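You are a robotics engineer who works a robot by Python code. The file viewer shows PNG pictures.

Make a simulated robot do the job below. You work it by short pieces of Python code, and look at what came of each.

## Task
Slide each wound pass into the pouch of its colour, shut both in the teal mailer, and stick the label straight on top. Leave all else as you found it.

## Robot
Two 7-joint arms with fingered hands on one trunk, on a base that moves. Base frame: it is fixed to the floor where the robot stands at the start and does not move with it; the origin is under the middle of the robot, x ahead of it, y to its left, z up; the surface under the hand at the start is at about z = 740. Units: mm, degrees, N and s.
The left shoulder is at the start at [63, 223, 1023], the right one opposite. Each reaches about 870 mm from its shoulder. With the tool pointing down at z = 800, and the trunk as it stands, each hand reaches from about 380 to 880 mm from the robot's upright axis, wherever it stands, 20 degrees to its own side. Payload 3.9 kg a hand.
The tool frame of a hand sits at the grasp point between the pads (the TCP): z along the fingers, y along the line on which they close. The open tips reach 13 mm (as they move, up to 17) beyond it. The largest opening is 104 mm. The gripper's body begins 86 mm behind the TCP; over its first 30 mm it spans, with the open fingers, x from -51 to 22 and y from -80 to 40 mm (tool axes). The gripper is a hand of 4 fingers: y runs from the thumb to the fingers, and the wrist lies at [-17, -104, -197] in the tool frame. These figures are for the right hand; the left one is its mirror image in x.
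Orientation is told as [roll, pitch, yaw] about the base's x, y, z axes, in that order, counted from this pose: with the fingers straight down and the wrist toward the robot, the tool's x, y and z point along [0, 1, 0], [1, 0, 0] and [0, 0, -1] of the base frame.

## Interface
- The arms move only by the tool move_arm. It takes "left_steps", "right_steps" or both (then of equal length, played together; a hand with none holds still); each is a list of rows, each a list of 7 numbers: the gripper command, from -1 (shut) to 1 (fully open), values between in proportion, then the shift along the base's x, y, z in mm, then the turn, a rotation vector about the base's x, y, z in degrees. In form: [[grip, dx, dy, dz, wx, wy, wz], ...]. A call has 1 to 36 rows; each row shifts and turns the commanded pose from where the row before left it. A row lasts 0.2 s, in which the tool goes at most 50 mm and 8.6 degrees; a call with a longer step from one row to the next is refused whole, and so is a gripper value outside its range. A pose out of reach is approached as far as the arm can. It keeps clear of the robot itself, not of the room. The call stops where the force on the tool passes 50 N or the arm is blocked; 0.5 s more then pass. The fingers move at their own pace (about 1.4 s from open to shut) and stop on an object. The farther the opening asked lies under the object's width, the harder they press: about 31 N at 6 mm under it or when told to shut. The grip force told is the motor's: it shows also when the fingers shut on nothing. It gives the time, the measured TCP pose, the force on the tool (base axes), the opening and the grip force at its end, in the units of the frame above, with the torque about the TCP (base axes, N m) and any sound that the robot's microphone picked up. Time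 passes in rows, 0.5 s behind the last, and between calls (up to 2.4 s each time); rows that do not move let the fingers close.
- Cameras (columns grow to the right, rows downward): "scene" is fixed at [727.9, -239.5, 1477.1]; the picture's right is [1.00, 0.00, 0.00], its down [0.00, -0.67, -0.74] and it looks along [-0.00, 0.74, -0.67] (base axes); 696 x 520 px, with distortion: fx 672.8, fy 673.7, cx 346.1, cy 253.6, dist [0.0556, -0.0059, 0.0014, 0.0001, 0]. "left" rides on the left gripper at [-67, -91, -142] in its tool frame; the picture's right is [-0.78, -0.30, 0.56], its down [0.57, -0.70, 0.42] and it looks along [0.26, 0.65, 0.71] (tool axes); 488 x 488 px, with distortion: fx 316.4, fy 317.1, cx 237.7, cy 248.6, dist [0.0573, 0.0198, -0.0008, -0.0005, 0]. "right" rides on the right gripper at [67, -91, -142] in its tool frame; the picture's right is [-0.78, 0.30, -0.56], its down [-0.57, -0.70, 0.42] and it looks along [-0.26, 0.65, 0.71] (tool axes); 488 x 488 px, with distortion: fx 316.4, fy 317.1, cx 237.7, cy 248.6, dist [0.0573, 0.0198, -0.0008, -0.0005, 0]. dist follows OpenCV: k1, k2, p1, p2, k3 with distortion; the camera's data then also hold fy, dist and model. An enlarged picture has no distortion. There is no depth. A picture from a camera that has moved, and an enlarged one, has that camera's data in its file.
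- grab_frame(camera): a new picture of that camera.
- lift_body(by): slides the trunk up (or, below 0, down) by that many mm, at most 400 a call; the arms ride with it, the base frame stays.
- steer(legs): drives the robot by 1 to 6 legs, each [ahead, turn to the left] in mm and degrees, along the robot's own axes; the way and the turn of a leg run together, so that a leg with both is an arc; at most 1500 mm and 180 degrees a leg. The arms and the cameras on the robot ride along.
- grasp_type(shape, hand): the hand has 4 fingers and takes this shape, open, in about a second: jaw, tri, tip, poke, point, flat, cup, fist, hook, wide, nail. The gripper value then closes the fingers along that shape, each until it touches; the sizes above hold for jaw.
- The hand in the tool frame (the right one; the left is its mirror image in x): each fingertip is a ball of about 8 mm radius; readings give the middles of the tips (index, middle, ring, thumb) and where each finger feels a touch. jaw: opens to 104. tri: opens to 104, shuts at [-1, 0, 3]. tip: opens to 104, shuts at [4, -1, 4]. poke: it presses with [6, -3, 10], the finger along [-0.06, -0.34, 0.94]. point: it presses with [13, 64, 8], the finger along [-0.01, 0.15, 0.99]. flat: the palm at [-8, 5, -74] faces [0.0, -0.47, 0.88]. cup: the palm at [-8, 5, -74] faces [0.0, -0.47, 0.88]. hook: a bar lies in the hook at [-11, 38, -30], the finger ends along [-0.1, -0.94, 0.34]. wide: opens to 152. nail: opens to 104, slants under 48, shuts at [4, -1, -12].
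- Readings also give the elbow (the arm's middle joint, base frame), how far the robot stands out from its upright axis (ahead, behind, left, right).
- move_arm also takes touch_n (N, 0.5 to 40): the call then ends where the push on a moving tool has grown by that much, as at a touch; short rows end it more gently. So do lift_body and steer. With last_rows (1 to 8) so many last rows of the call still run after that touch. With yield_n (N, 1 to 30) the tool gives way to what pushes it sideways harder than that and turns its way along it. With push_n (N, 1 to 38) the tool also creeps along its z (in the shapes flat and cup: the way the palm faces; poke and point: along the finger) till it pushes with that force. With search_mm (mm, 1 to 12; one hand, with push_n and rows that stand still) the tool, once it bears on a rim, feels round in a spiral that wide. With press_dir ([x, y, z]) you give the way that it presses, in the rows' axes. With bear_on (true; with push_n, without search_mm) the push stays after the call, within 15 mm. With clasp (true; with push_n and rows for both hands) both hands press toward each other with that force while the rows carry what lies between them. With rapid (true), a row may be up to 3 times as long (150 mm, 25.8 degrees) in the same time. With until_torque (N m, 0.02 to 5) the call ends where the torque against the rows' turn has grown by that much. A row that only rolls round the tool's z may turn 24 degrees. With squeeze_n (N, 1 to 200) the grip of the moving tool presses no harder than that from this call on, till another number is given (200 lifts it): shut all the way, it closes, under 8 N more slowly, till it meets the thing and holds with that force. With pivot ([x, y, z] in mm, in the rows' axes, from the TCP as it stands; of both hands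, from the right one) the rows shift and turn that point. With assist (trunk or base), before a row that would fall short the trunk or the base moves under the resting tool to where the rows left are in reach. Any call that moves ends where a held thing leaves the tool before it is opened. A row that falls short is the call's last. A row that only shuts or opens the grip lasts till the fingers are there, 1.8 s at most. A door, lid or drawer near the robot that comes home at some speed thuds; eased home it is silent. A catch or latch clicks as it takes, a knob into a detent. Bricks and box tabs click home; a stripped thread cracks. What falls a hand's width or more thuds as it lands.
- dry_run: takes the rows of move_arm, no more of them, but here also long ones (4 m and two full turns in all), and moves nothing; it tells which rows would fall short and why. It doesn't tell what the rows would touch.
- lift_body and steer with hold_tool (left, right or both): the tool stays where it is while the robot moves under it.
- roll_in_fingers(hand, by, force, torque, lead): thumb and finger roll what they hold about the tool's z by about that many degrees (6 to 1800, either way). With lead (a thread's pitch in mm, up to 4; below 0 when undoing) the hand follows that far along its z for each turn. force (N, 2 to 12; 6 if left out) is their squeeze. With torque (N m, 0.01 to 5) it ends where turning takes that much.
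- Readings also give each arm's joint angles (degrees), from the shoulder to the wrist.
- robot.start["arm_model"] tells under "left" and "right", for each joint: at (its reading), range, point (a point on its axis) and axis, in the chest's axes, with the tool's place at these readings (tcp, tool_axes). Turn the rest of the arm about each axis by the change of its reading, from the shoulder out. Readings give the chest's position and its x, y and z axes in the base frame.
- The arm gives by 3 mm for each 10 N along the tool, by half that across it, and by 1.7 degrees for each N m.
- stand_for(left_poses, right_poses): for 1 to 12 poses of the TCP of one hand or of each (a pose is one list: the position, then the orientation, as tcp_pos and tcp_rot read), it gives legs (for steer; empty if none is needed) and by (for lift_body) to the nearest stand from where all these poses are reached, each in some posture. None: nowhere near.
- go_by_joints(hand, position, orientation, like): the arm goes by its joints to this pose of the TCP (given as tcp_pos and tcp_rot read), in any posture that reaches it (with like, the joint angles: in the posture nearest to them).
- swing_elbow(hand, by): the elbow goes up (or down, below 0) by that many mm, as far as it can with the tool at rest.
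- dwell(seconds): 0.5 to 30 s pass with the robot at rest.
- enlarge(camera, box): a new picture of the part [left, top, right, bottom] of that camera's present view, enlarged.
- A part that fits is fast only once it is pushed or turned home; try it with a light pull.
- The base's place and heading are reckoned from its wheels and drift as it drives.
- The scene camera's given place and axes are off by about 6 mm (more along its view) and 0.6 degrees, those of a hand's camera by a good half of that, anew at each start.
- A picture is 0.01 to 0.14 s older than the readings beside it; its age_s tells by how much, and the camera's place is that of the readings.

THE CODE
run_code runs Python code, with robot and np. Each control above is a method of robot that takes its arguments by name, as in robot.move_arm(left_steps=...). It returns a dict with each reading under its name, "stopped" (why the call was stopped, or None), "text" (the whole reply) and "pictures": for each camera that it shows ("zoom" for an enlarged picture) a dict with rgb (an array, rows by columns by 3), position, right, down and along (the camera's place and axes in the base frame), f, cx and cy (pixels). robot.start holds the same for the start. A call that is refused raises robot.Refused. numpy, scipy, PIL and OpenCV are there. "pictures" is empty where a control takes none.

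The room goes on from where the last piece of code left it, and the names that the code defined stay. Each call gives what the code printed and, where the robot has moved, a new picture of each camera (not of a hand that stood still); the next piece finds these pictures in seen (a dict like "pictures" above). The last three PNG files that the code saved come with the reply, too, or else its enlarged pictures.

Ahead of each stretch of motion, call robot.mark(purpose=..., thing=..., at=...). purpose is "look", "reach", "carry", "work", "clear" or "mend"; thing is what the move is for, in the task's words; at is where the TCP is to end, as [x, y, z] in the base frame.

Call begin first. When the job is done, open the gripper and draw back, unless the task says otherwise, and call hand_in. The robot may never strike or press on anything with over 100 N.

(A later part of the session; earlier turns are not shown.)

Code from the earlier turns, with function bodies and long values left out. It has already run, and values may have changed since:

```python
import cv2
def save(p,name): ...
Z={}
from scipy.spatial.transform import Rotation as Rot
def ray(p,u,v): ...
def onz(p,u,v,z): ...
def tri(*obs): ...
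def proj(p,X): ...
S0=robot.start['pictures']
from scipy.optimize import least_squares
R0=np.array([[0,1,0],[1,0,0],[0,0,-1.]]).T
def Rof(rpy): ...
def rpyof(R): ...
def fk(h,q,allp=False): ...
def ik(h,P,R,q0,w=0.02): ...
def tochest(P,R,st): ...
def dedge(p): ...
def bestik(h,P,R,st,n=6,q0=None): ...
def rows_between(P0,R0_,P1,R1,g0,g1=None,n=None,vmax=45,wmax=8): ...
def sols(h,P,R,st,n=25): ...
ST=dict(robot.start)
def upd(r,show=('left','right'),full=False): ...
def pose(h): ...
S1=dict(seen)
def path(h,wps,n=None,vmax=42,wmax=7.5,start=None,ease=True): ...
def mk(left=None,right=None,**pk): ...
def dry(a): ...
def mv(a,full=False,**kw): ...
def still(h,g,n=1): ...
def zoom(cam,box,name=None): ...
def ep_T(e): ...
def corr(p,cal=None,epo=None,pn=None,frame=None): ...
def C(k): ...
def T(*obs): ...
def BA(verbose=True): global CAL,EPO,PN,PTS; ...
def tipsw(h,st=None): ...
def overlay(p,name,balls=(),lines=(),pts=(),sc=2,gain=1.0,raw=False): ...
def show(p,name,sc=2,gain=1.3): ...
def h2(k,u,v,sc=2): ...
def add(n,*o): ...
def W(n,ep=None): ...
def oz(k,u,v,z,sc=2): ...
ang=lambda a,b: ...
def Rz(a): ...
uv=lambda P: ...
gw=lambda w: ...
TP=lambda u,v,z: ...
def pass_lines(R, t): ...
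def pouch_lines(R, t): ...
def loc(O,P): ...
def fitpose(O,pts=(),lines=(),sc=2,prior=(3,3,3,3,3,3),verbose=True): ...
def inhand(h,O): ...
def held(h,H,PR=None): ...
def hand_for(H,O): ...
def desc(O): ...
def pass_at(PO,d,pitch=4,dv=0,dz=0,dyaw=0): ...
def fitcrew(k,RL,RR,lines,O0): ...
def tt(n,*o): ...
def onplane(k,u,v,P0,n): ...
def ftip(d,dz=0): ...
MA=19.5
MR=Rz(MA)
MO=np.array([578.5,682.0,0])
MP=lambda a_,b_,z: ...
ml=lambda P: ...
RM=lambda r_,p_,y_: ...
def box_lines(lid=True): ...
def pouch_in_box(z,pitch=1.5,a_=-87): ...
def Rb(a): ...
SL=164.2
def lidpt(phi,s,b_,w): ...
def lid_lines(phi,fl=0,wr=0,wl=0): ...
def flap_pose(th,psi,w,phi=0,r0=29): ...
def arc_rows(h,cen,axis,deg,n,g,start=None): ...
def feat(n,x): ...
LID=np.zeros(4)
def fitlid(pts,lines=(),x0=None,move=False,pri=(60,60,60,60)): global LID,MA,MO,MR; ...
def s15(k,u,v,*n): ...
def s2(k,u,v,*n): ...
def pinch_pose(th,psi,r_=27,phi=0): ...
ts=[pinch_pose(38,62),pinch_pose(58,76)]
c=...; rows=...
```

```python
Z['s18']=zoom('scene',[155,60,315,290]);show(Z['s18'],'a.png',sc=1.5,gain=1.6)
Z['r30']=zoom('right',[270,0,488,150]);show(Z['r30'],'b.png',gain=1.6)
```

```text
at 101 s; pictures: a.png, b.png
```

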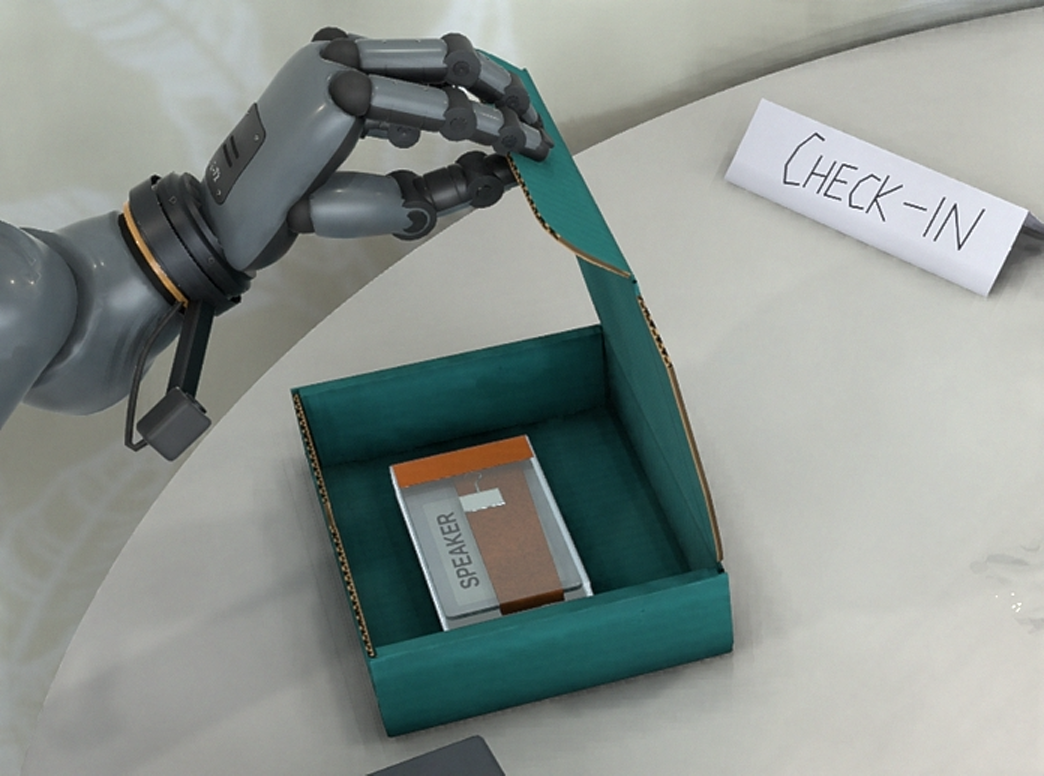

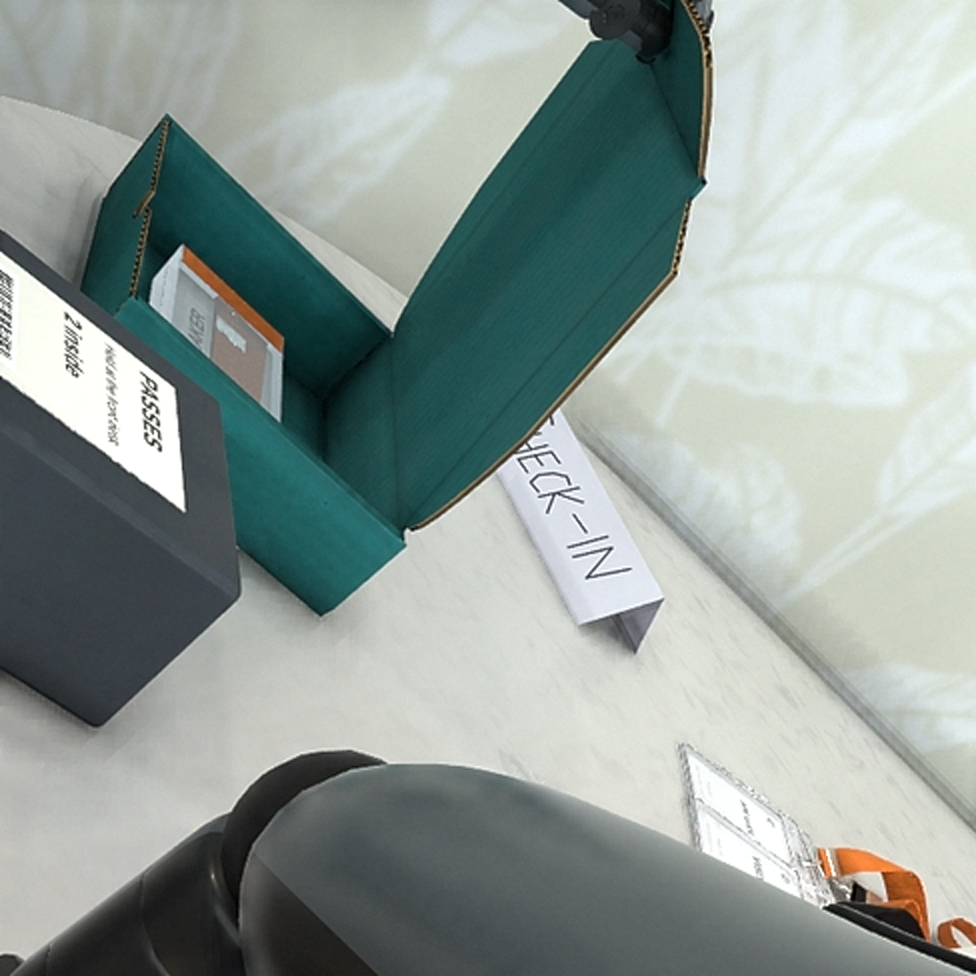

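```python
fitlid([s15('s18',634,278,'cornR'),s15('s18',527,68,'cornL'),s15('s18',669,367,'wtipR'),s15('s18',706,490,'wbendR'),s15('s18',369,660,'FtR'),s15('s18',292,390,'FtL'),s15('s18',728,574,'BtR'),s15('s18',601,324,'BtL'),s15('s18',388,736,'FbR'),s15('s18',732,650,'BbR'),
 s2('r30',704,182,'cornR'),s2('r30',674,272,'wtipR'),s2('r30',167,113,'FtL'),s2('r30',406,544,'BtR'),s2('r30',323,615,'BbR')],
 [s15('s18',512,160,'ftopR','ftopL'),s15('s18',535,208,'ftopR','ftopL')],x0=[8,45,0,0],move=True,pri=(60,60,2,2))
print(MO,MA,ml(pose('left')[0]),ml(lidpt(LID[0],SL,0,0)))
```

```text
lid,flap,wingR,wingL [ 8.5 45.7 -0.   0. ] box moved [19.3 10.1  0.4] res [-0.1  0.3 -1.2 -0.1 -0.1 -2.2 -0.2  1.6 -0.5  0.  -1.2 -0.5 -1.6 -2.1  2.7 -1.2 -0.4  0.6  0.6 -0.4  0.3  1.6 -0.6  1.8 -0.6  1.5 -0.5  0.5 -0.7
  1.8 -0.   0. ]
[597.8 692.1   0. ] 19.876993329009053 [-48.7  -1.3 969.9] [-24.5  -0.  952.4]
at 101 s; pictures: none, as the robot has not moved
```

```python
ph=8.5
def pinch2(thr,psi,r_=26.3):
    t_=np.radians(thr);R=MR@Rb(-psi)@R0
    return lidpt(ph,SL+r_*np.cos(t_),-1.3,r_*np.sin(t_))-R@[0,-1,3.6],R
def fork(thr,w=10,psi=84):
    P,R=flap_pose(thr,psi-ph,w,ph,26.5);return P-1.3*MR[:,1],R
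seq=[(pinch2(57,79),-1),(pinch2(68,82),-1),(pinch2(77,84),-1),(fork(86),gw(10)),(fork(95),gw(10)),(fork(104),gw(10))]
print([ml(t_[0][0]) for t_ in seq])
rows=[];c=pose('left')
for t_,g_ in seq: rows+=rows_between(*c,*t_,g_,n=2 if g_>-1 and rows[-1][0]==-1 else 1);c=t_
if dry({'left_steps':rows}):
    r=mv({'left_steps':rows},squeeze_n=25,touch_n=20)
    print([ml(x) for x in tipsw('left')])
    Z['s19']=zoom('scene',[155,60,315,290]);overlay(Z['s19'],'a.png',lines=lid_lines(ph,100)+box_lines(),sc=1.5,gain=1.6)
    Z['r31']=zoom('right',[270,0,488,150]);overlay(Z['r31'],'b.png',lines=lid_lines(ph,100),gain=1.6)
```

```text
[array([-51.8,  -1.3, 965. ]), array([-53.6,  -1.3, 960. ]), array([-54.3,  -1.3, 955.8]), array([-54.9,  -1.3, 947.4]), array([-54.4,  -1.3, 943.6]), array([-53.3,  -1.3, 940.3])]
DRY [7] every row is in reach
left fingertips at the last pose, as now bent (base frame): [[556.0, 668.0, 942.0], [551.0, 685.0, 944.0], [479.0, 679.0, 941.0], [551.0, 673.0, 930.0]]
t 102.8 stopped: None
   left_tcp_pos: [549.2, 672.0, 942.9]
   left_tcp_rot: [2.6, -84.3, 17.0]
   left_force: [-1.6, 1.1, 8.2]
   left_wrist_torque: [0.06, -0.01, 0.02]
   left_width: 13.7
   left_grip_force: 0.0
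   left_fingertips: [[-8.1, 15.9, 4.0], [10.9, 17.0, 4.2], [29.5, -5.3, -55.9], [-0.4, -12.4, 3.3]]
   left_touch: [[-7.9, 12.0, 3.6], [11.3, 11.6, 4.9], -, -]
   left_joint angles: [-7.3, 13.1, 70.6, 113.2, 113.8, -38.9, -75.5]
   left_elbow: [207.1, 315.9, 747.6]
   left joints allow a turn about the tool's z of: [360.0, -20.0]
   robot x, y, heading: [168.2, -0.1, 0.5]
   chest position: [167.9, -1.5, 1022.9]
[array([-47.1, -10.6, 958.3]), array([-46.7,   8.4, 959.4]), array([-108.6,   27.4,  943.3]), array([-50.5,  -2.7, 930.2])]
at 104 s; pictures: scene, left, a.png, b.png
```

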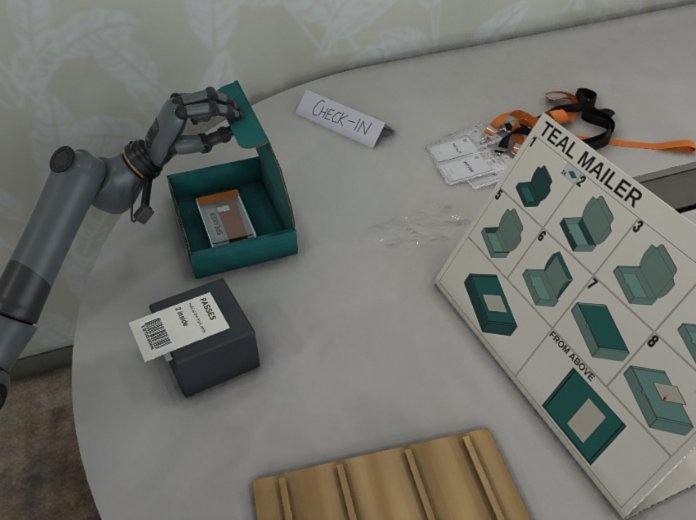

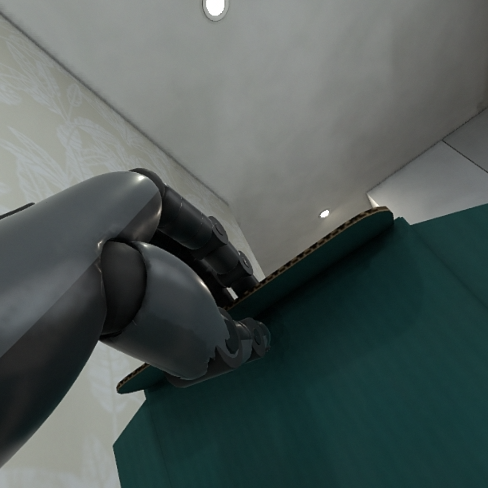

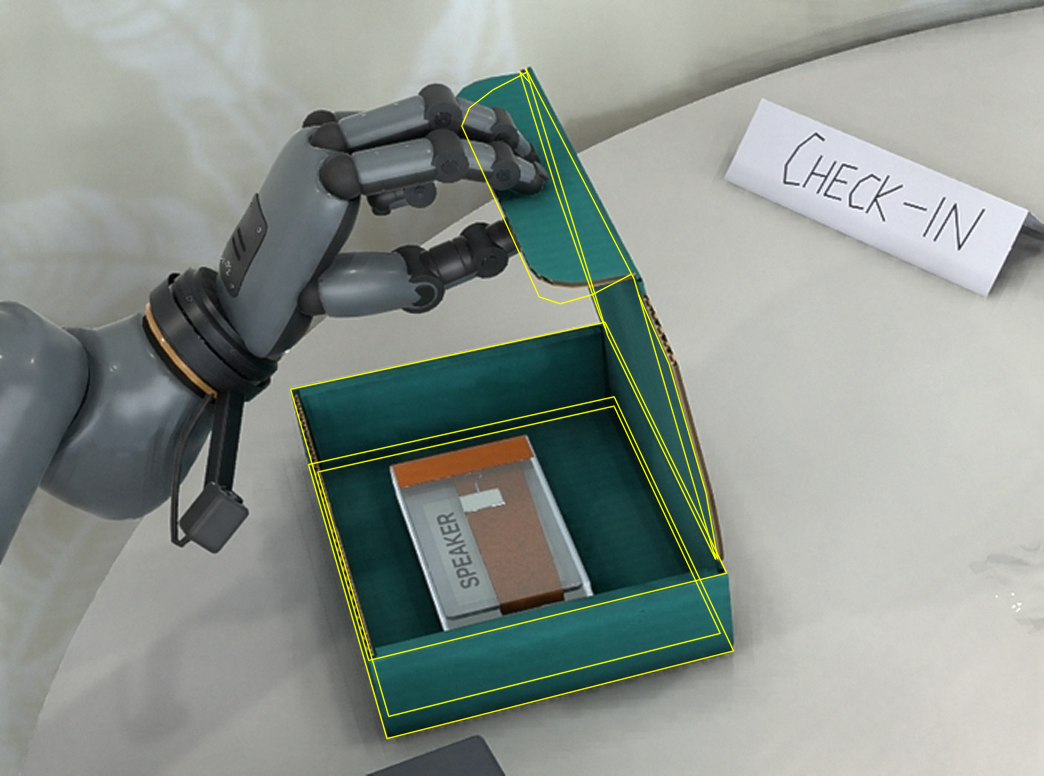

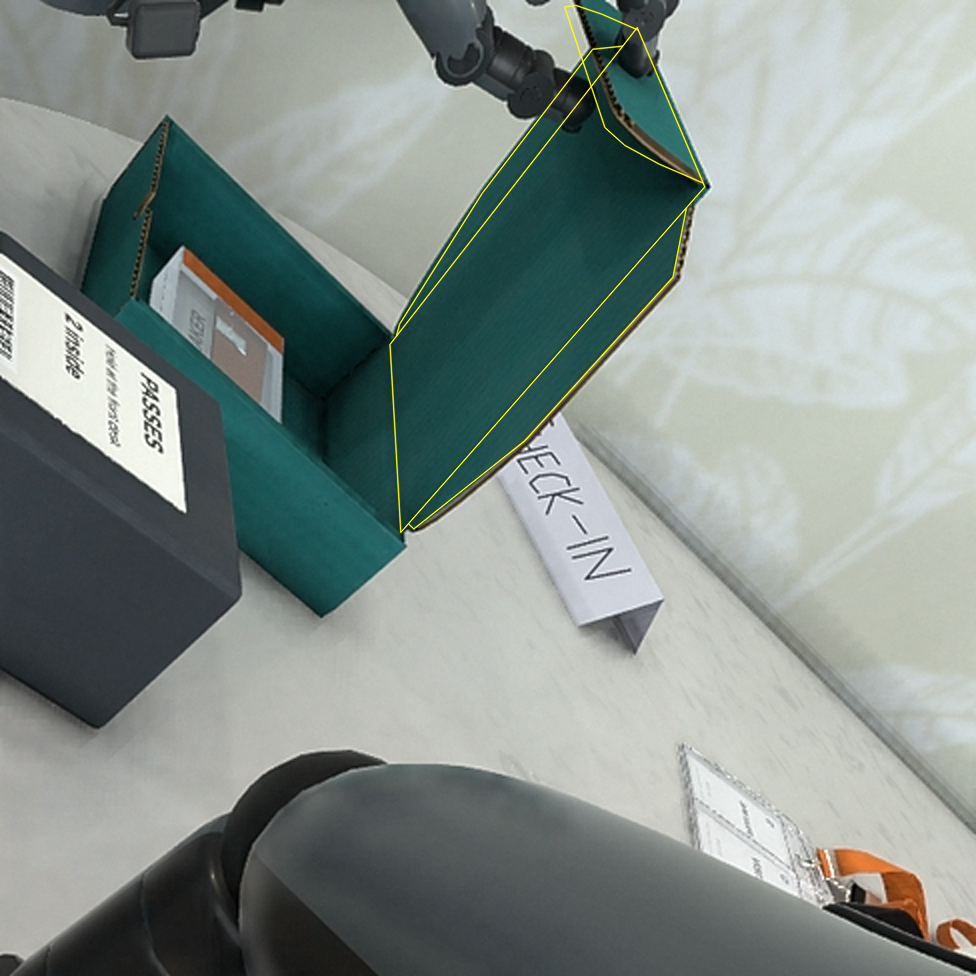

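```python
fitlid([s15('s19',638,277,'cornR'),s15('s19',529,67,'cornL'),s15('s19',675,367,'wtipR'),s2('r31',709,186,'cornR'),s2('r31',679,277,'wtipR')],
 [s15('s19',508,223,'ftopR','ftopL'),s15('s19',526,262,'ftopR','ftopL'),s2('r31',582,12,'ftopR','ftopL'),s2('r31',610,90,'ftopR','ftopL')],x0=[8,85,0,0],pri=(60,60,2,2))
P,R=pose('left');F0=np.mean(tipsw('left')[:2],0);cen=lidpt(LID[0],SL,0,0);ft=R.T@(F0-P)
rows=[];c=(P,R)
for k in(1,2,3,4):
    Fk=cen+Rot.from_rotvec(-MR[:,1]*6.2*k,degrees=True).apply(F0-cen);Rk=Rot.from_rotvec(MR[:,1]*2.0*k,degrees=True).as_matrix()@R
    t_=(Fk-Rk@ft,Rk);rows+=rows_between(*c,*t_,gw(10),n=1);c=t_
print(ml(F0),ml(Fk))
r=mv({'left_steps':rows},touch_n=12)
print([ml(x) for x in tipsw('left')])
Z['s20']=zoom('scene',[155,60,315,290]);overlay(Z['s20'],'a.png',lines=lid_lines(8,105)+box_lines(),sc=1.5,gain=1.6)
Z['r32']=zoom('right',[270,0,488,150]);overlay(Z['r32'],'b.png',lines=lid_lines(8,105),gain=1.6)
```

```text
lid,flap,wingR,wingL [ 7.9 92.4 -1.3 -0. ] box moved [ 0. -0. -0.] res [-0.6  0.2 -0.6 -0.1 -1.  -3.3 -0.8  1.4 -1.1  1.5 -0.7 -0.6 -0.   0.1]
[-46.9  -1.1 958.9] [-47.3  -1.1 948.3]
t 104.9 stopped: None
   left_tcp_pos: [544.9, 670.6, 934.5]
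   left_tcp_rot: [1.3, -76.9, 18.6]
   left_force: [-1.8, 0.3, 9.8]
   left_wrist_torque: [0.09, -0.18, 0.03]
   left_width: 8.9
   left_grip_force: 0.1
   left_fingertips: [[-7.8, 11.8, 4.8], [11.5, 14.9, 4.7], [29.9, -6.8, -53.8], [-0.4, -12.4, 3.3]]
   left_touch: [[-10.6, 10.3, 10.4], [9.8, 13.3, 12.9], -, -]
   left_joint angles: [-14.7, 15.9, 66.1, 117.1, 105.7, -33.4, -64.0]
   left_elbow: [170.6, 327.0, 757.9]
   left joints allow a turn about the tool's z of: [240.0, -10.0]
   robot x, y, heading: [168.2, -0.1, 0.5]
   chest position: [167.7, -1.7, 1022.9]
[array([-49.8, -10.1, 944.9]), array([-49.1,   9.2, 948. ]), array([-111. ,   27.6,  940.2]), array([-56.7,  -2.6, 921.7])]
at 105 s; pictures: scene, left, a.png, b.png
```

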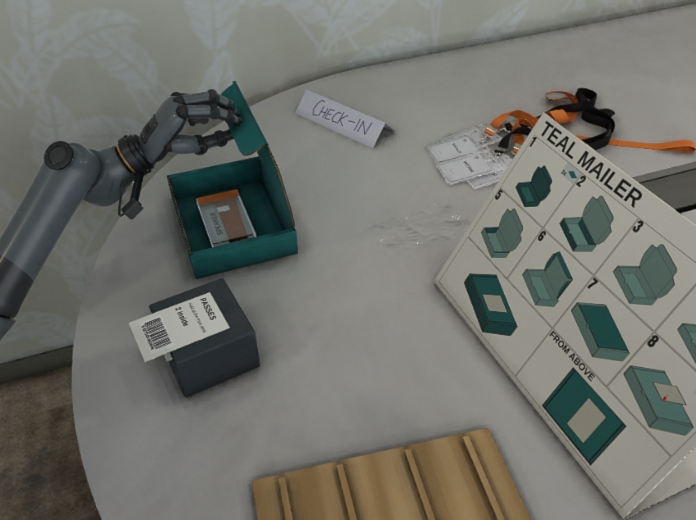

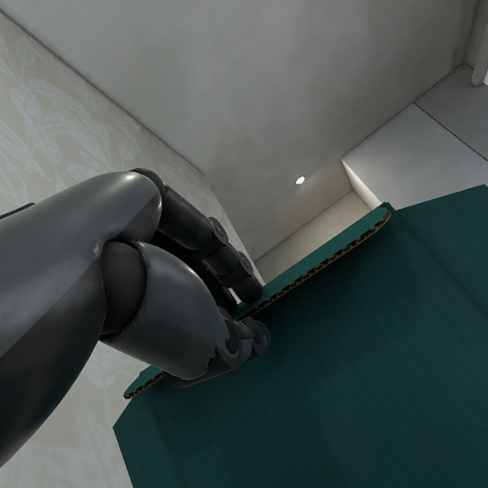

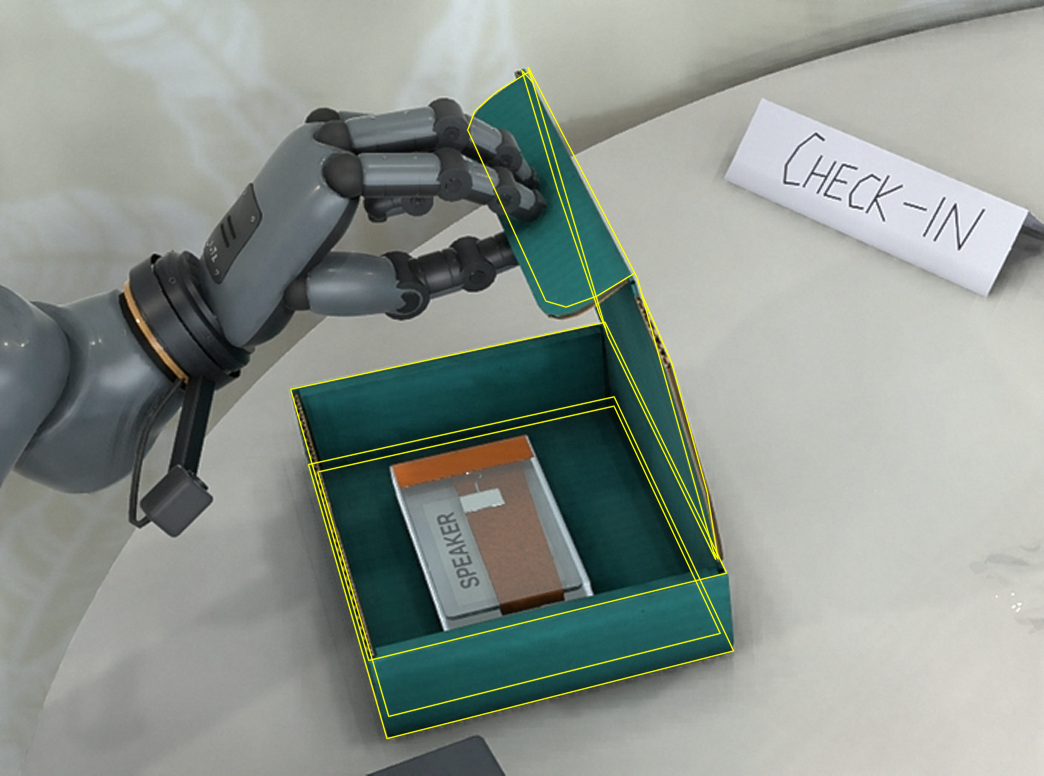

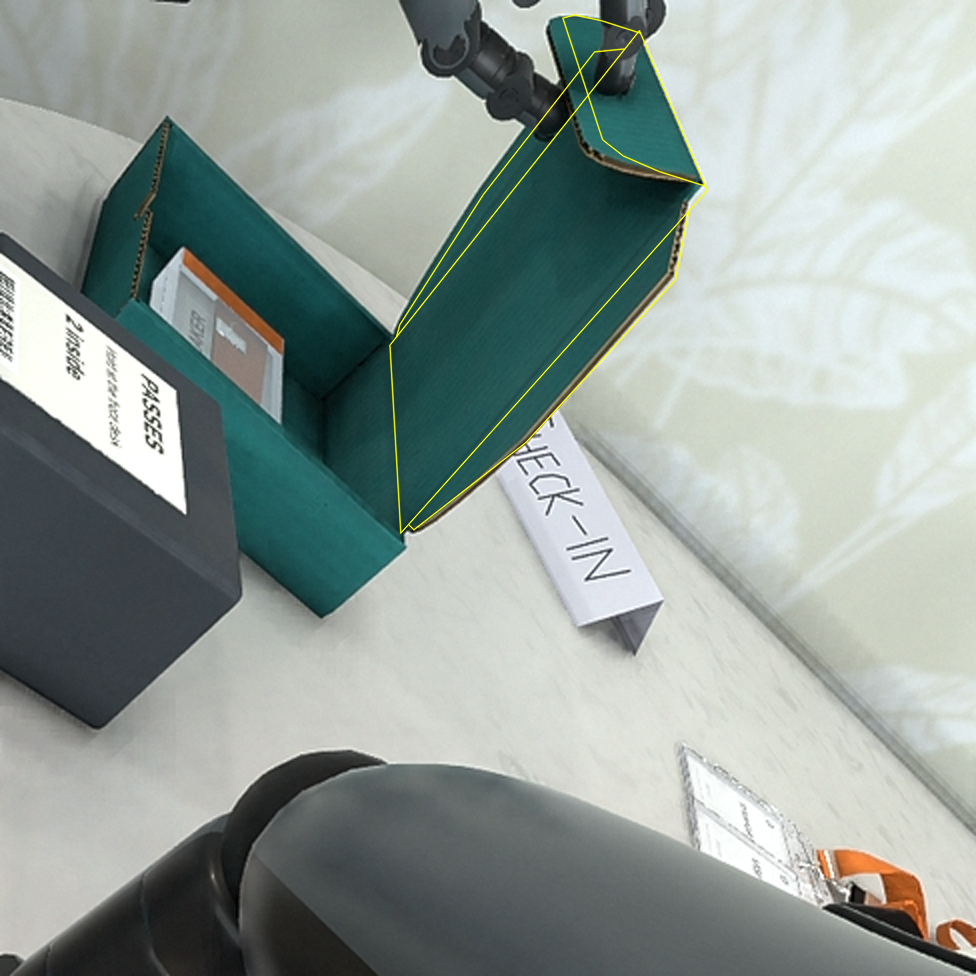

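```python
fitlid([s15('s20',634,277,'cornR'),s15('s20',670,367,'wtipR'),s2('r32',701,184,'cornR'),s2('r32',674,275,'wtipR')],
 [s15('s20',506,231,'ftopR','ftopL'),s15('s20',535,302,'ftopR','ftopL'),s2('r32',553,50,'ftopR','ftopL'),s2('r32',581,140,'ftopR','ftopL')],x0=[8,115,0,0],pri=(60,60,2,2))
robot.mark(purpose='clear',thing="the mailer's front flap",at=(pose('left')[0]+[0,0,15]).round().tolist())
P,R=pose('left');d=MR@np.array([-3,0,15.]);dR=Rot.from_rotvec(MR[:,1]*8,degrees=True).as_matrix()
r=mv({'left_steps':rows_between(P,R,P+d,dR@R,gw(10),gw(16),n=3)})
Z['s21']=zoom('scene',[155,60,315,290]);overlay(Z['s21'],'a.png',lines=lid_lines(4,100),sc=1.5,gain=1.6)
Z['r33']=zoom('right',[270,0,488,150]);overlay(Z['r33'],'b.png',lines=lid_lines(4,100),gain=1.6)
```

```text
lid,flap,wingR,wingL [  9.4 112.9  -3.   -0. ] box moved [ 0. -0.  0.] res [-3.9  2.2 -1.3 -2.1 -0.8 -0.  -1.   1.2 -1.2 -3.  -1.  -0.6]
t 106.2 stopped: None
   left_tcp_pos: [543.8, 670.7, 945.1]
   left_tcp_rot: [-0.1, -68.4, 20.0]
   left_force: [-0.5, 0.4, 4.2]
   left_wrist_torque: [0.05, -0.07, 0.02]
   left_width: 14.1
   left_grip_force: 0.2
   left_fingertips: [[-7.1, 14.8, 4.0], [11.4, 11.5, 2.5], [29.9, -6.8, -53.8], [0.1, -17.0, 2.9]]
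   left_touch: [-, [11.7, 8.5, 10.6], -, -]
   left_joint angles: [-25.4, 24.3, 60.3, 121.4, 91.2, -25.4, -41.3]
   left_elbow: [122.1, 360.1, 789.5]
   left joints allow a turn about the tool's z of: [200.0, 0.0]
   robot x, y, heading: [168.2, -0.1, 0.5]
   chest position: [167.9, -0.3, 1022.1]
at 107 s; pictures: scene, left, a.png, b.png
```

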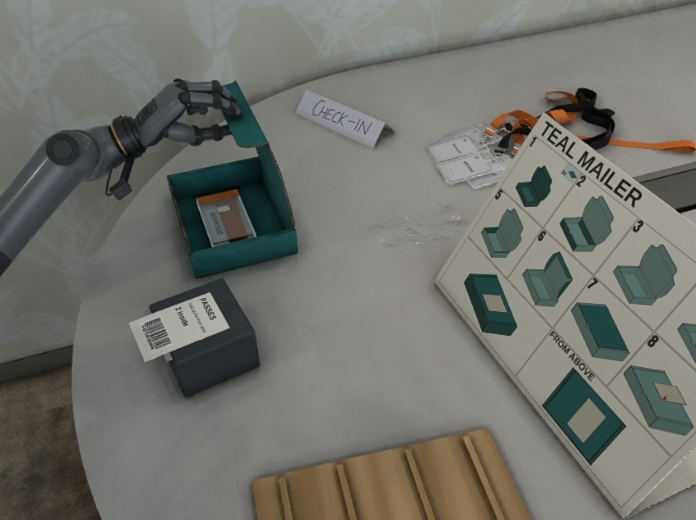

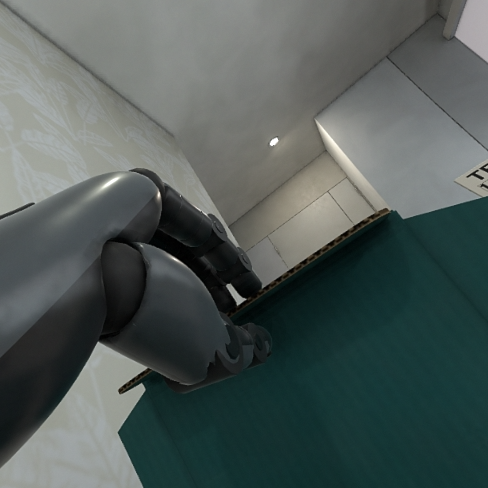

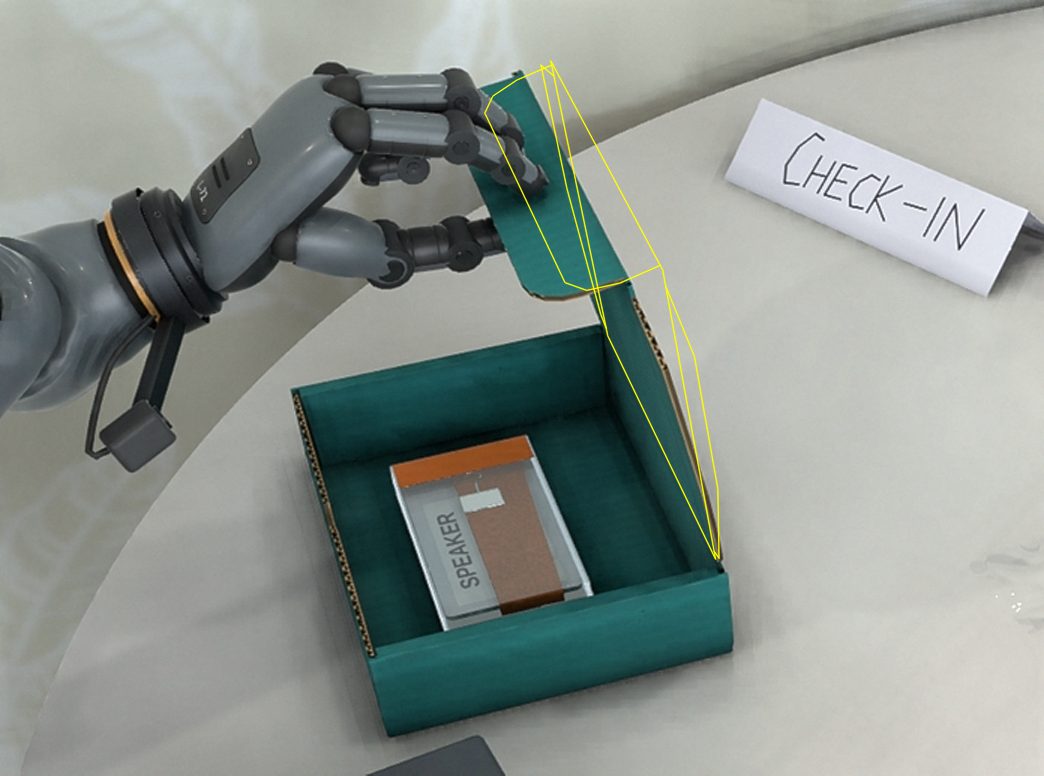

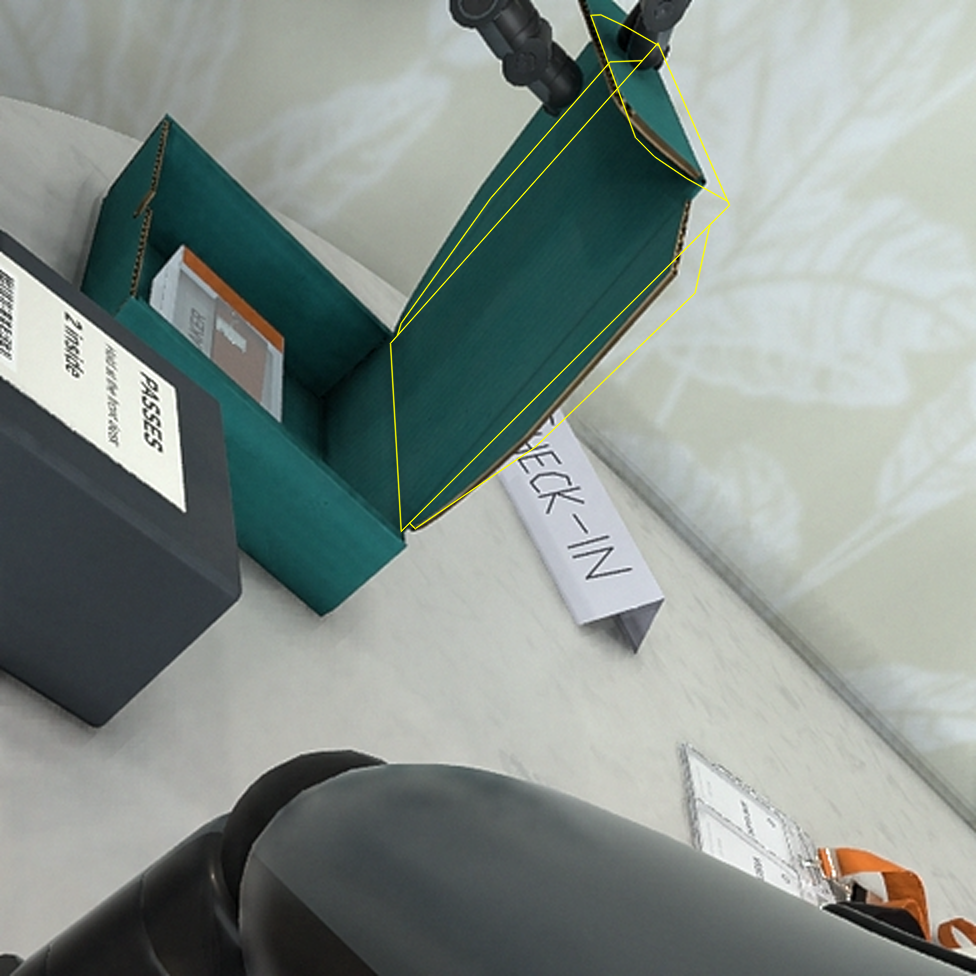

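```python
w1=C(dict(S1['right'],cam='right',t=5.5,ep=0))
print('wall foot',[ml(onz(w1,u,v,0))[:2] for u,v in [(0,28),(80,82),(165,141)]])
w2=C(dict(S0['scene'],cam='scene',t=0,ep=0))
print('wall foot',[ml(onz(w2,u,v,0))[:2] for u,v in [(0,385),(70,368)]])
print('table edge',[ml(onz(w2,u,v,740))[:2].round() for u,v in [(90,505),(78,440),(72,390),(75,330),(90,270),(120,220),(170,165),(230,118),(300,84),(400,57)]])
print('label',[ml(W(n)) for n in('labA','labB','labC','labD')])
def Rwing(h,psi,eps=30,phi=0):
    sg=1 if h=='right' else -1
    return MR@Rb(-phi)@Rz(-sg*psi)@Rot.from_euler('x',sg*(90-eps),degrees=True).as_matrix()@R0
def wing_pose(h,th,psi,w=None,phi=0,r_=23,s=112,eps=30):
    sg=-1 if h=='right' else 1;t_=np.radians(th);R=Rwing(h,psi,eps,phi)
    if w is None: return lidpt(phi,s,sg*(101+r_*np.cos(t_)),r_*np.sin(t_))-R@[0,-1,3.6],R
    return lidpt(phi,s,sg*(101+r_*np.cos(t_)+9.5*np.sin(t_)),r_*np.sin(t_)-9.5*np.cos(t_))-R@[0,w/2+8,3.6],R
def show_ik(h,P,R,st,q0):
    p,r_=tochest(P,R,st);q,e=ik(h,p,r_,q0,w=0.05);pts=fk(h,q,True)[2];Rz_=Rz(st[2])
    f=lambda x:ml(Rz_@x+[st[0],st[1],st[3]]).round()
    print(h,round(e,1),q.round(),'elbow',f(pts[3]),'wrist',f(pts[5]));return q
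for a0,b0,zc in[(-690,-30,1022),(-690,-30,1100)]:
    p=MP(a0,b0,0);st2=(p[0],p[1],MA,zc);print(st2,dedge(p))
    for h,q in(('left',np.array([20,40,0,100,80,-60,30.])),('right',np.array([20,40,0,100,80,-60,30.]))):
        for args in[(0,0),(45,62),(100,62,10)]:
            q=show_ik(h,*wing_pose(h,*args),st2,q)
```

```text
wall foot [array([-999.7,  477.9]), array([-732.9,  485.1]), array([-358.6,  480. ])]
wall foot [array([-707.4,  474.5]), array([-529.6,  465.9])]
table edge [array([-351., -444.]), array([-359., -349.]), array([-362., -266.]), array([-352., -156.]), array([-322.,  -31.]), array([-263.,   83.]), array([-154.,  221.]), array([ -7., 350.]), array([176., 438.]), array([440., 475.])]
label [array([-269. , -244.8,  814.6]), array([-258. , -319.7,  814.4]), array([-145.6, -302.9,  815. ]), array([-156.5, -227.8,  815. ])]
(np.float64(-40.85100839276913), np.float64(429.30360511857737), np.float64(19.876999392403373), 1022) 352.9785277705174
left 0.0 [ 35.  37.  -6.  93.  75. -62.  42.] elbow [-428.  343.  855.] wrist [-104.  306.  988.]
left 0.2 [ 25.  16. -23. 111. -20. -77. 114.] elbow [-465.  248.  779.] wrist [-225.  112.  988.]
left 0.0 [ 24.  14. -26. 113. -23. -80. 116.] elbow [-468.  238.  775.] wrist [-240.   88.  988.]
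right 0.0 [ 36.  32. -11.  96.  67. -60.  49.] elbow [-418. -377.  845.] wrist [-104. -306.  988.]
right 0.2 [ 30.  13. -31. 107. -24. -81. 121.] elbow [-444. -290.  789.] wrist [-226. -111.  988.]
right 0.0 [ 30.  11. -33. 108. -26. -84. 122.] elbow [-446. -279.  786.] wrist [-240.  -88.  988.]
(np.float64(-40.85100839276913), np.float64(429.30360511857737), np.float64(19.876999392403373), 1100) 352.9785277705174
left 0.0 [ 30.  33.  -7.  90.  75. -57.  34.] elbow [-446.  332.  908.] wrist [-104.  306.  988.]
left 0.2 [ 15.   5. -20. 105. -31. -63. 111.] elbow [-517.  203.  827.] wrist [-225.  112.  988.]
left 0.0 [ 13.   3. -23. 106. -34. -65. 113.] elbow [-525.  193.  824.] wrist [-240.   88.  988.]
right 0.0 [ 31.  28. -12.  92.  67. -54.  41.] elbow [-439. -368.  898.] wrist [-104. -306.  988.]
right 0.2 [ 20.   7. -29. 101. -34. -69. 122.] elbow [-494. -266.  836.] wrist [-225. -111.  988.]
right 0.0 [ 19.   5. -32. 102. -37. -71. 123.] elbow [-499. -256.  834.] wrist [-240.  -88.  988.]
at 107 s; pictures: none, as the robot has not moved
```

```python
P,R=pose('left');hd=ST['robot x, y, heading'][2]
RLd=Rof([-60,0,hd]);RRd=Rof([60,0,hd])
a=mk(left=[(P+MR@[-14,0,13],None,gw(30)),(P+MR@[-62,-8,26],None,gw(36)),([565,400,985],Rof([-30,-35,8]),None),([650,165,940],RLd,gw(40))],
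     right=[([655,-215,935],RRd,gw(40))],vmax=38)
if dry(a):
    robot.mark(purpose='clear',thing="the mailer's front flap",at=[650,165,940])
    r=mv(a)
    Z['s22']=zoom('scene',[155,60,315,290]);show(Z['s22'],'a.png',sc=1.5,gain=1.6)
```

```text
DRY [19, 19] every row is in reach
left fingertips at the last pose, as now bent (base frame): [[667.0, 158.0, 943.0], [665.0, 168.0, 927.0], [644.0, 227.0, 939.0], [635.0, 163.0, 937.0]]
right fingertips at the last pose, as now bent (base frame): [[672.0, -206.0, 941.0], [672.0, -216.0, 924.0], [648.0, -276.0, 937.0], [635.0, -212.0, 934.0]]
t 110.8 stopped: None
   left_tcp_pos: [650.4, 165.2, 938.7]
   left_tcp_rot: [-60.3, 0.1, -0.2]
   left_force: [0.5, 0.2, 0.1]
   left_wrist_torque: [0.02, 0.03, -0.03]
   left_width: 38.6
   left_grip_force: 0.1
   left_fingertips: [[-8.5, 28.0, 3.6], [10.9, 27.6, 3.8], [29.9, -6.8, -53.8], [0.3, -28.1, 3.0]]
   left_joint angles: [-38.4, 103.5, 38.8, 135.0, 127.2, -15.9, 42.8]
   left_elbow: [243.2, 501.2, 1096.5]
   right_tcp_pos: [654.5, -213.2, 938.0]
   right_tcp_rot: [59.8, -0.1, 0.5]
   right_force: [0.1, -0.1, -0.7]
   right_wrist_torque: [0.02, 0.02, 0.03]
   right_width: 37.4
   right_grip_force: 0.0
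   right_fingertips: [[9.2, 27.8, 3.7], [-11.2, 26.8, 4.2], [-29.4, -6.9, -54.1], [-0.4, -28.1, 3.1]]
   right_joint angles: [-15.8, 76.6, 23.0, 132.9, 108.7, -40.6, 46.4]
   right_elbow: [221.7, -507.6, 964.5]
   left joints allow a turn about the tool's z of: [0.0, 0.0]
   right joints allow a turn about the tool's z of: [140.0, -200.0]
   robot x, y, heading: [168.2, -0.1, 0.5]
   chest position: [168.2, 0.2, 1022.2]
at 111 s; pictures: scene, right, left, a.png
```

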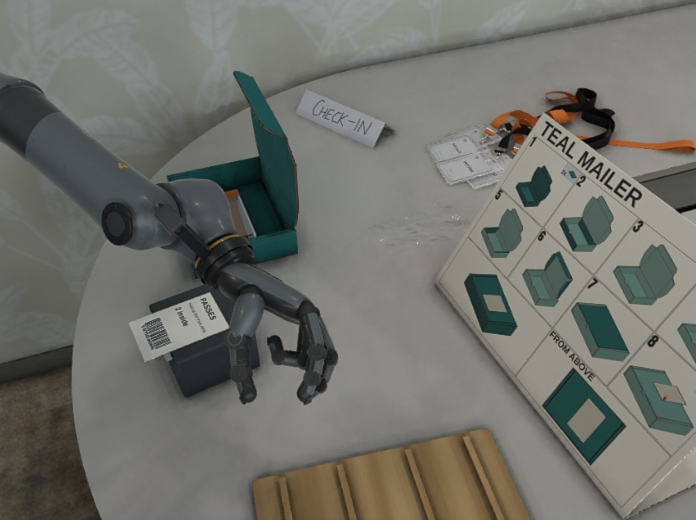

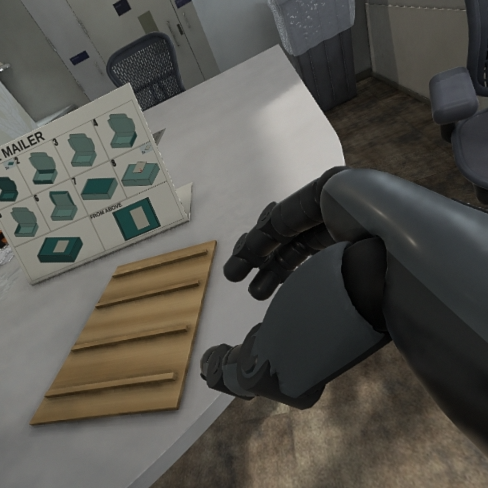

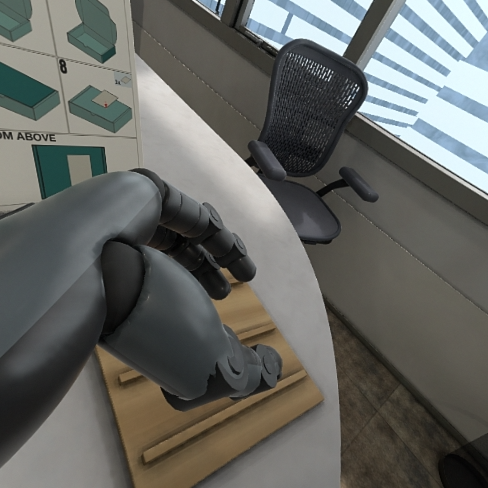

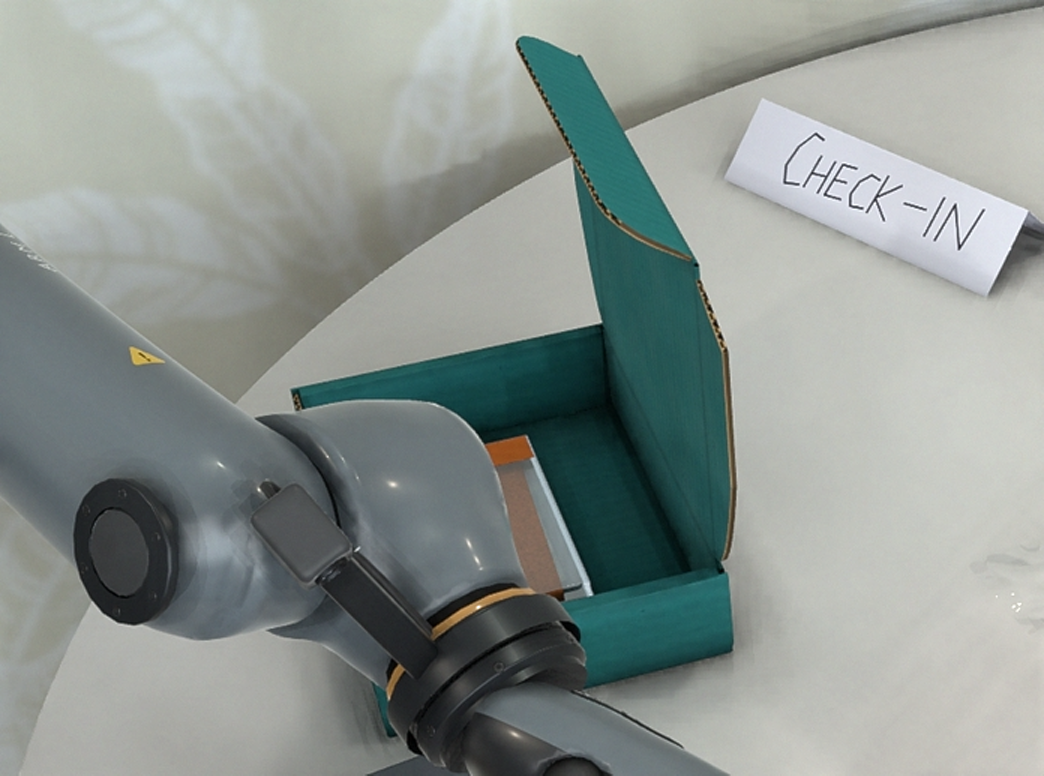

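```python
fitlid([s15('s22',696,265,'cornR'),s15('s22',580,56,'cornL'),s15('s22',725,350,'wtipR'),s15('s22',733,483,'wbendR')],[s15('s22',532,75,'ftopR','ftopL'),s15('s22',596,195,'ftopR','ftopL')],x0=[0,65,0,0],pri=(60,60,1,1))
show(zoom('right',[0,80,200,280]),'a.png');show(zoom('left',[0,0,150,215]),'b.png')
print(ST['stands out'])
```

```text
lid,flap,wingR,wingL [-1.2 58.2 -0.7  0. ] box moved [ 0. -0.  0.] res [-0.1 -2.1  0.  -1.1 -0.3 -1.  -0.4  1.2 -0.6  0.5]
[550.0, 235.0, 579.0, 581.0]
at 111 s; pictures: a.png, b.png
```

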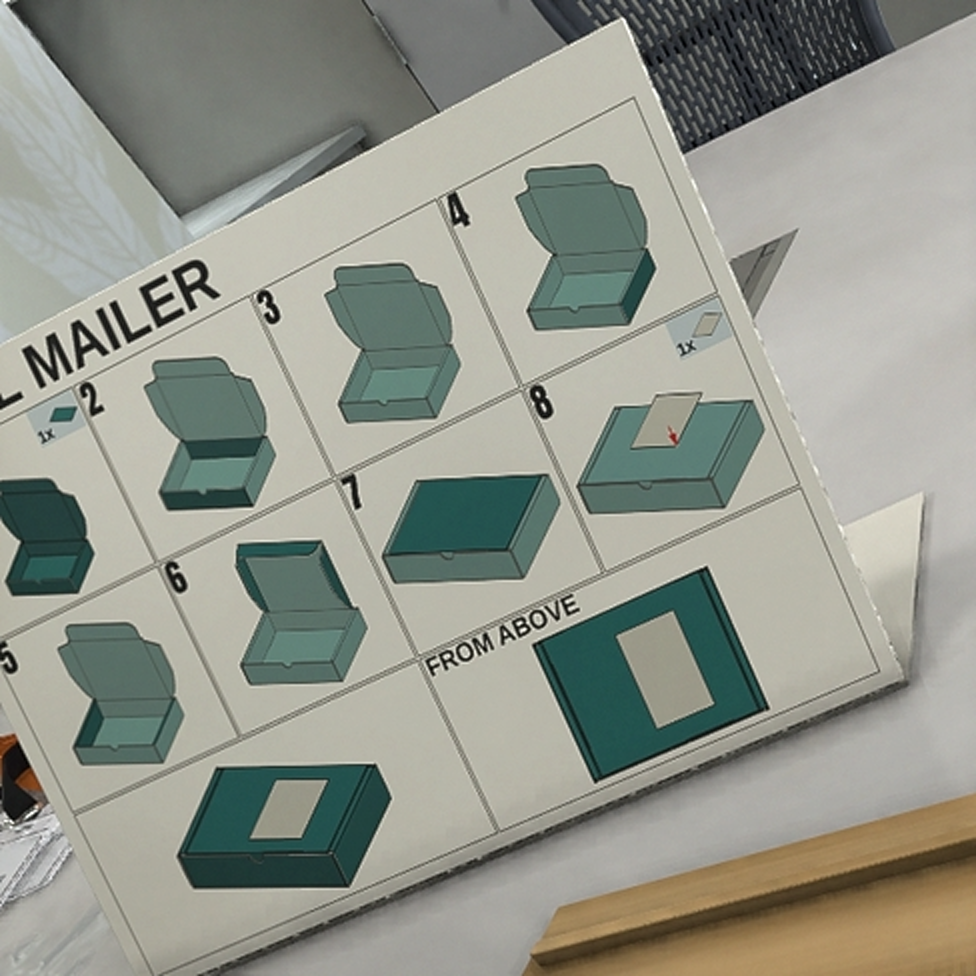

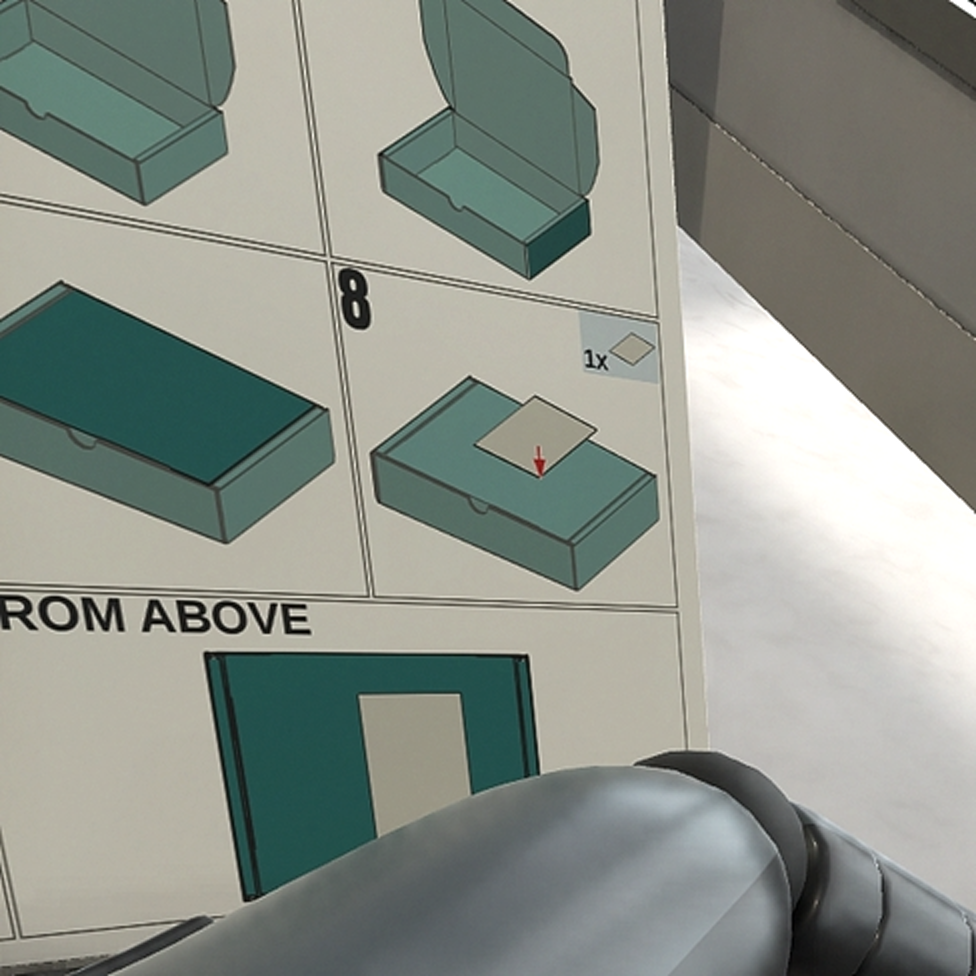

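```python
def hom(boxp,labp):
    H=cv2.getPerspectiveTransform(np.float32(boxp),np.float32([[1.5,113.5],[1.5,-113.5],[-168.5,-113.5],[-168.5,113.5]]))
    q=cv2.perspectiveTransform(np.float32([labp]),H)[0];print(q.round(1).tolist(),q.mean(0))
hom([(533,645),(708,567),(769,708),(597,783)],[(616,635),(674,610),(715,704),(657,729)])
hom([(423,204),(530,322),(458,402),(360,282)],[(457,265),(490,303),(443,357),(410,318)])
robot.mark(purpose='reach',thing="the mailer's side wings",at=MP(0,0,930).round().tolist())
r=upd(robot.swing_elbow(hand='left',by=-240),show=['left']);print(ST['stands out'])
r=upd(robot.lift_body(by=90));print(ST['stands out'])
```

```text
[[-25.5, 18.399999618530273], [-26.200000762939453, -56.5], [-140.0, -56.099998474121094], [-139.60000610351562, 19.899999618530273]] [-82.8 -18.6]
[[-23.899999618530273, 15.100000381469727], [-25.0, -55.900001525878906], [-140.1999969482422, -56.099998474121094], [-141.0, 17.700000762939453]] [-82.5 -19.8]
t 112.7 stopped: None
   left_tcp_pos: [650.7, 165.0, 938.2]
   left_tcp_rot: [-60.3, 0.1, -0.1]
   left_force: [0.5, -0.1, -0.4]
   left_wrist_torque: [-0.02, 0.01, 0.02]
   left_width: 38.6
   left_grip_force: 0.0
   left_fingertips: [[-8.5, 28.0, 3.6], [10.9, 27.6, 3.8], [29.9, -6.8, -53.8], [0.3, -28.1, 3.0]]
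   left_joint angles: [-2.8, 56.7, 12.4, 139.4, 84.1, -54.4, 60.6]
   left_elbow: [253.4, 467.7, 865.7]
   robot x, y, heading: [168.2, -0.1, 0.5]
   chest position: [169.0, 0.9, 1022.3]
[550.0, 235.0, 549.0, 581.0]
t 114.3 stopped: None
   left_tcp_pos: [650.8, 165.2, 1027.6]
   left_tcp_rot: [-60.3, 0.1, -0.2]
   left_force: [1.0, 0.7, 0.3]
   left_wrist_torque: [-0.03, 0.03, 0.0]
   left_width: 38.6
   left_grip_force: 0.1
   left_fingertips: [[-8.5, 28.0, 3.6], [10.9, 27.6, 3.8], [29.9, -6.8, -53.8], [0.3, -28.1, 3.0]]
   left_joint angles: [-2.9, 56.7, 12.5, 139.5, 84.0, -54.5, 60.6]
   left_elbow: [256.0, 468.3, 956.8]
   right_tcp_pos: [654.1, -214.9, 1025.3]
   right_tcp_rot: [60.3, 0.0, 0.6]
   right_force: [-0.6, -0.3, -0.1]
   right_wrist_torque: [0.0, 0.0, 0.01]
   right_width: 37.4
   right_grip_force: 0.0
   right_fingertips: [[9.2, 27.8, 3.7], [-11.2, 26.8, 4.2], [-29.4, -6.9, -54.1], [-0.4, -28.1, 3.1]]
   right_joint angles: [-16.0, 76.8, 22.8, 132.7, 109.5, -40.1, 45.9]
   right_elbow: [221.9, -506.1, 1055.8]
   robot x, y, heading: [168.2, -0.1, 0.5]
   chest position: [169.6, 0.9, 1111.9]
[550.0, 235.0, 549.0, 581.0]
at 114 s; pictures: scene, right, left
```

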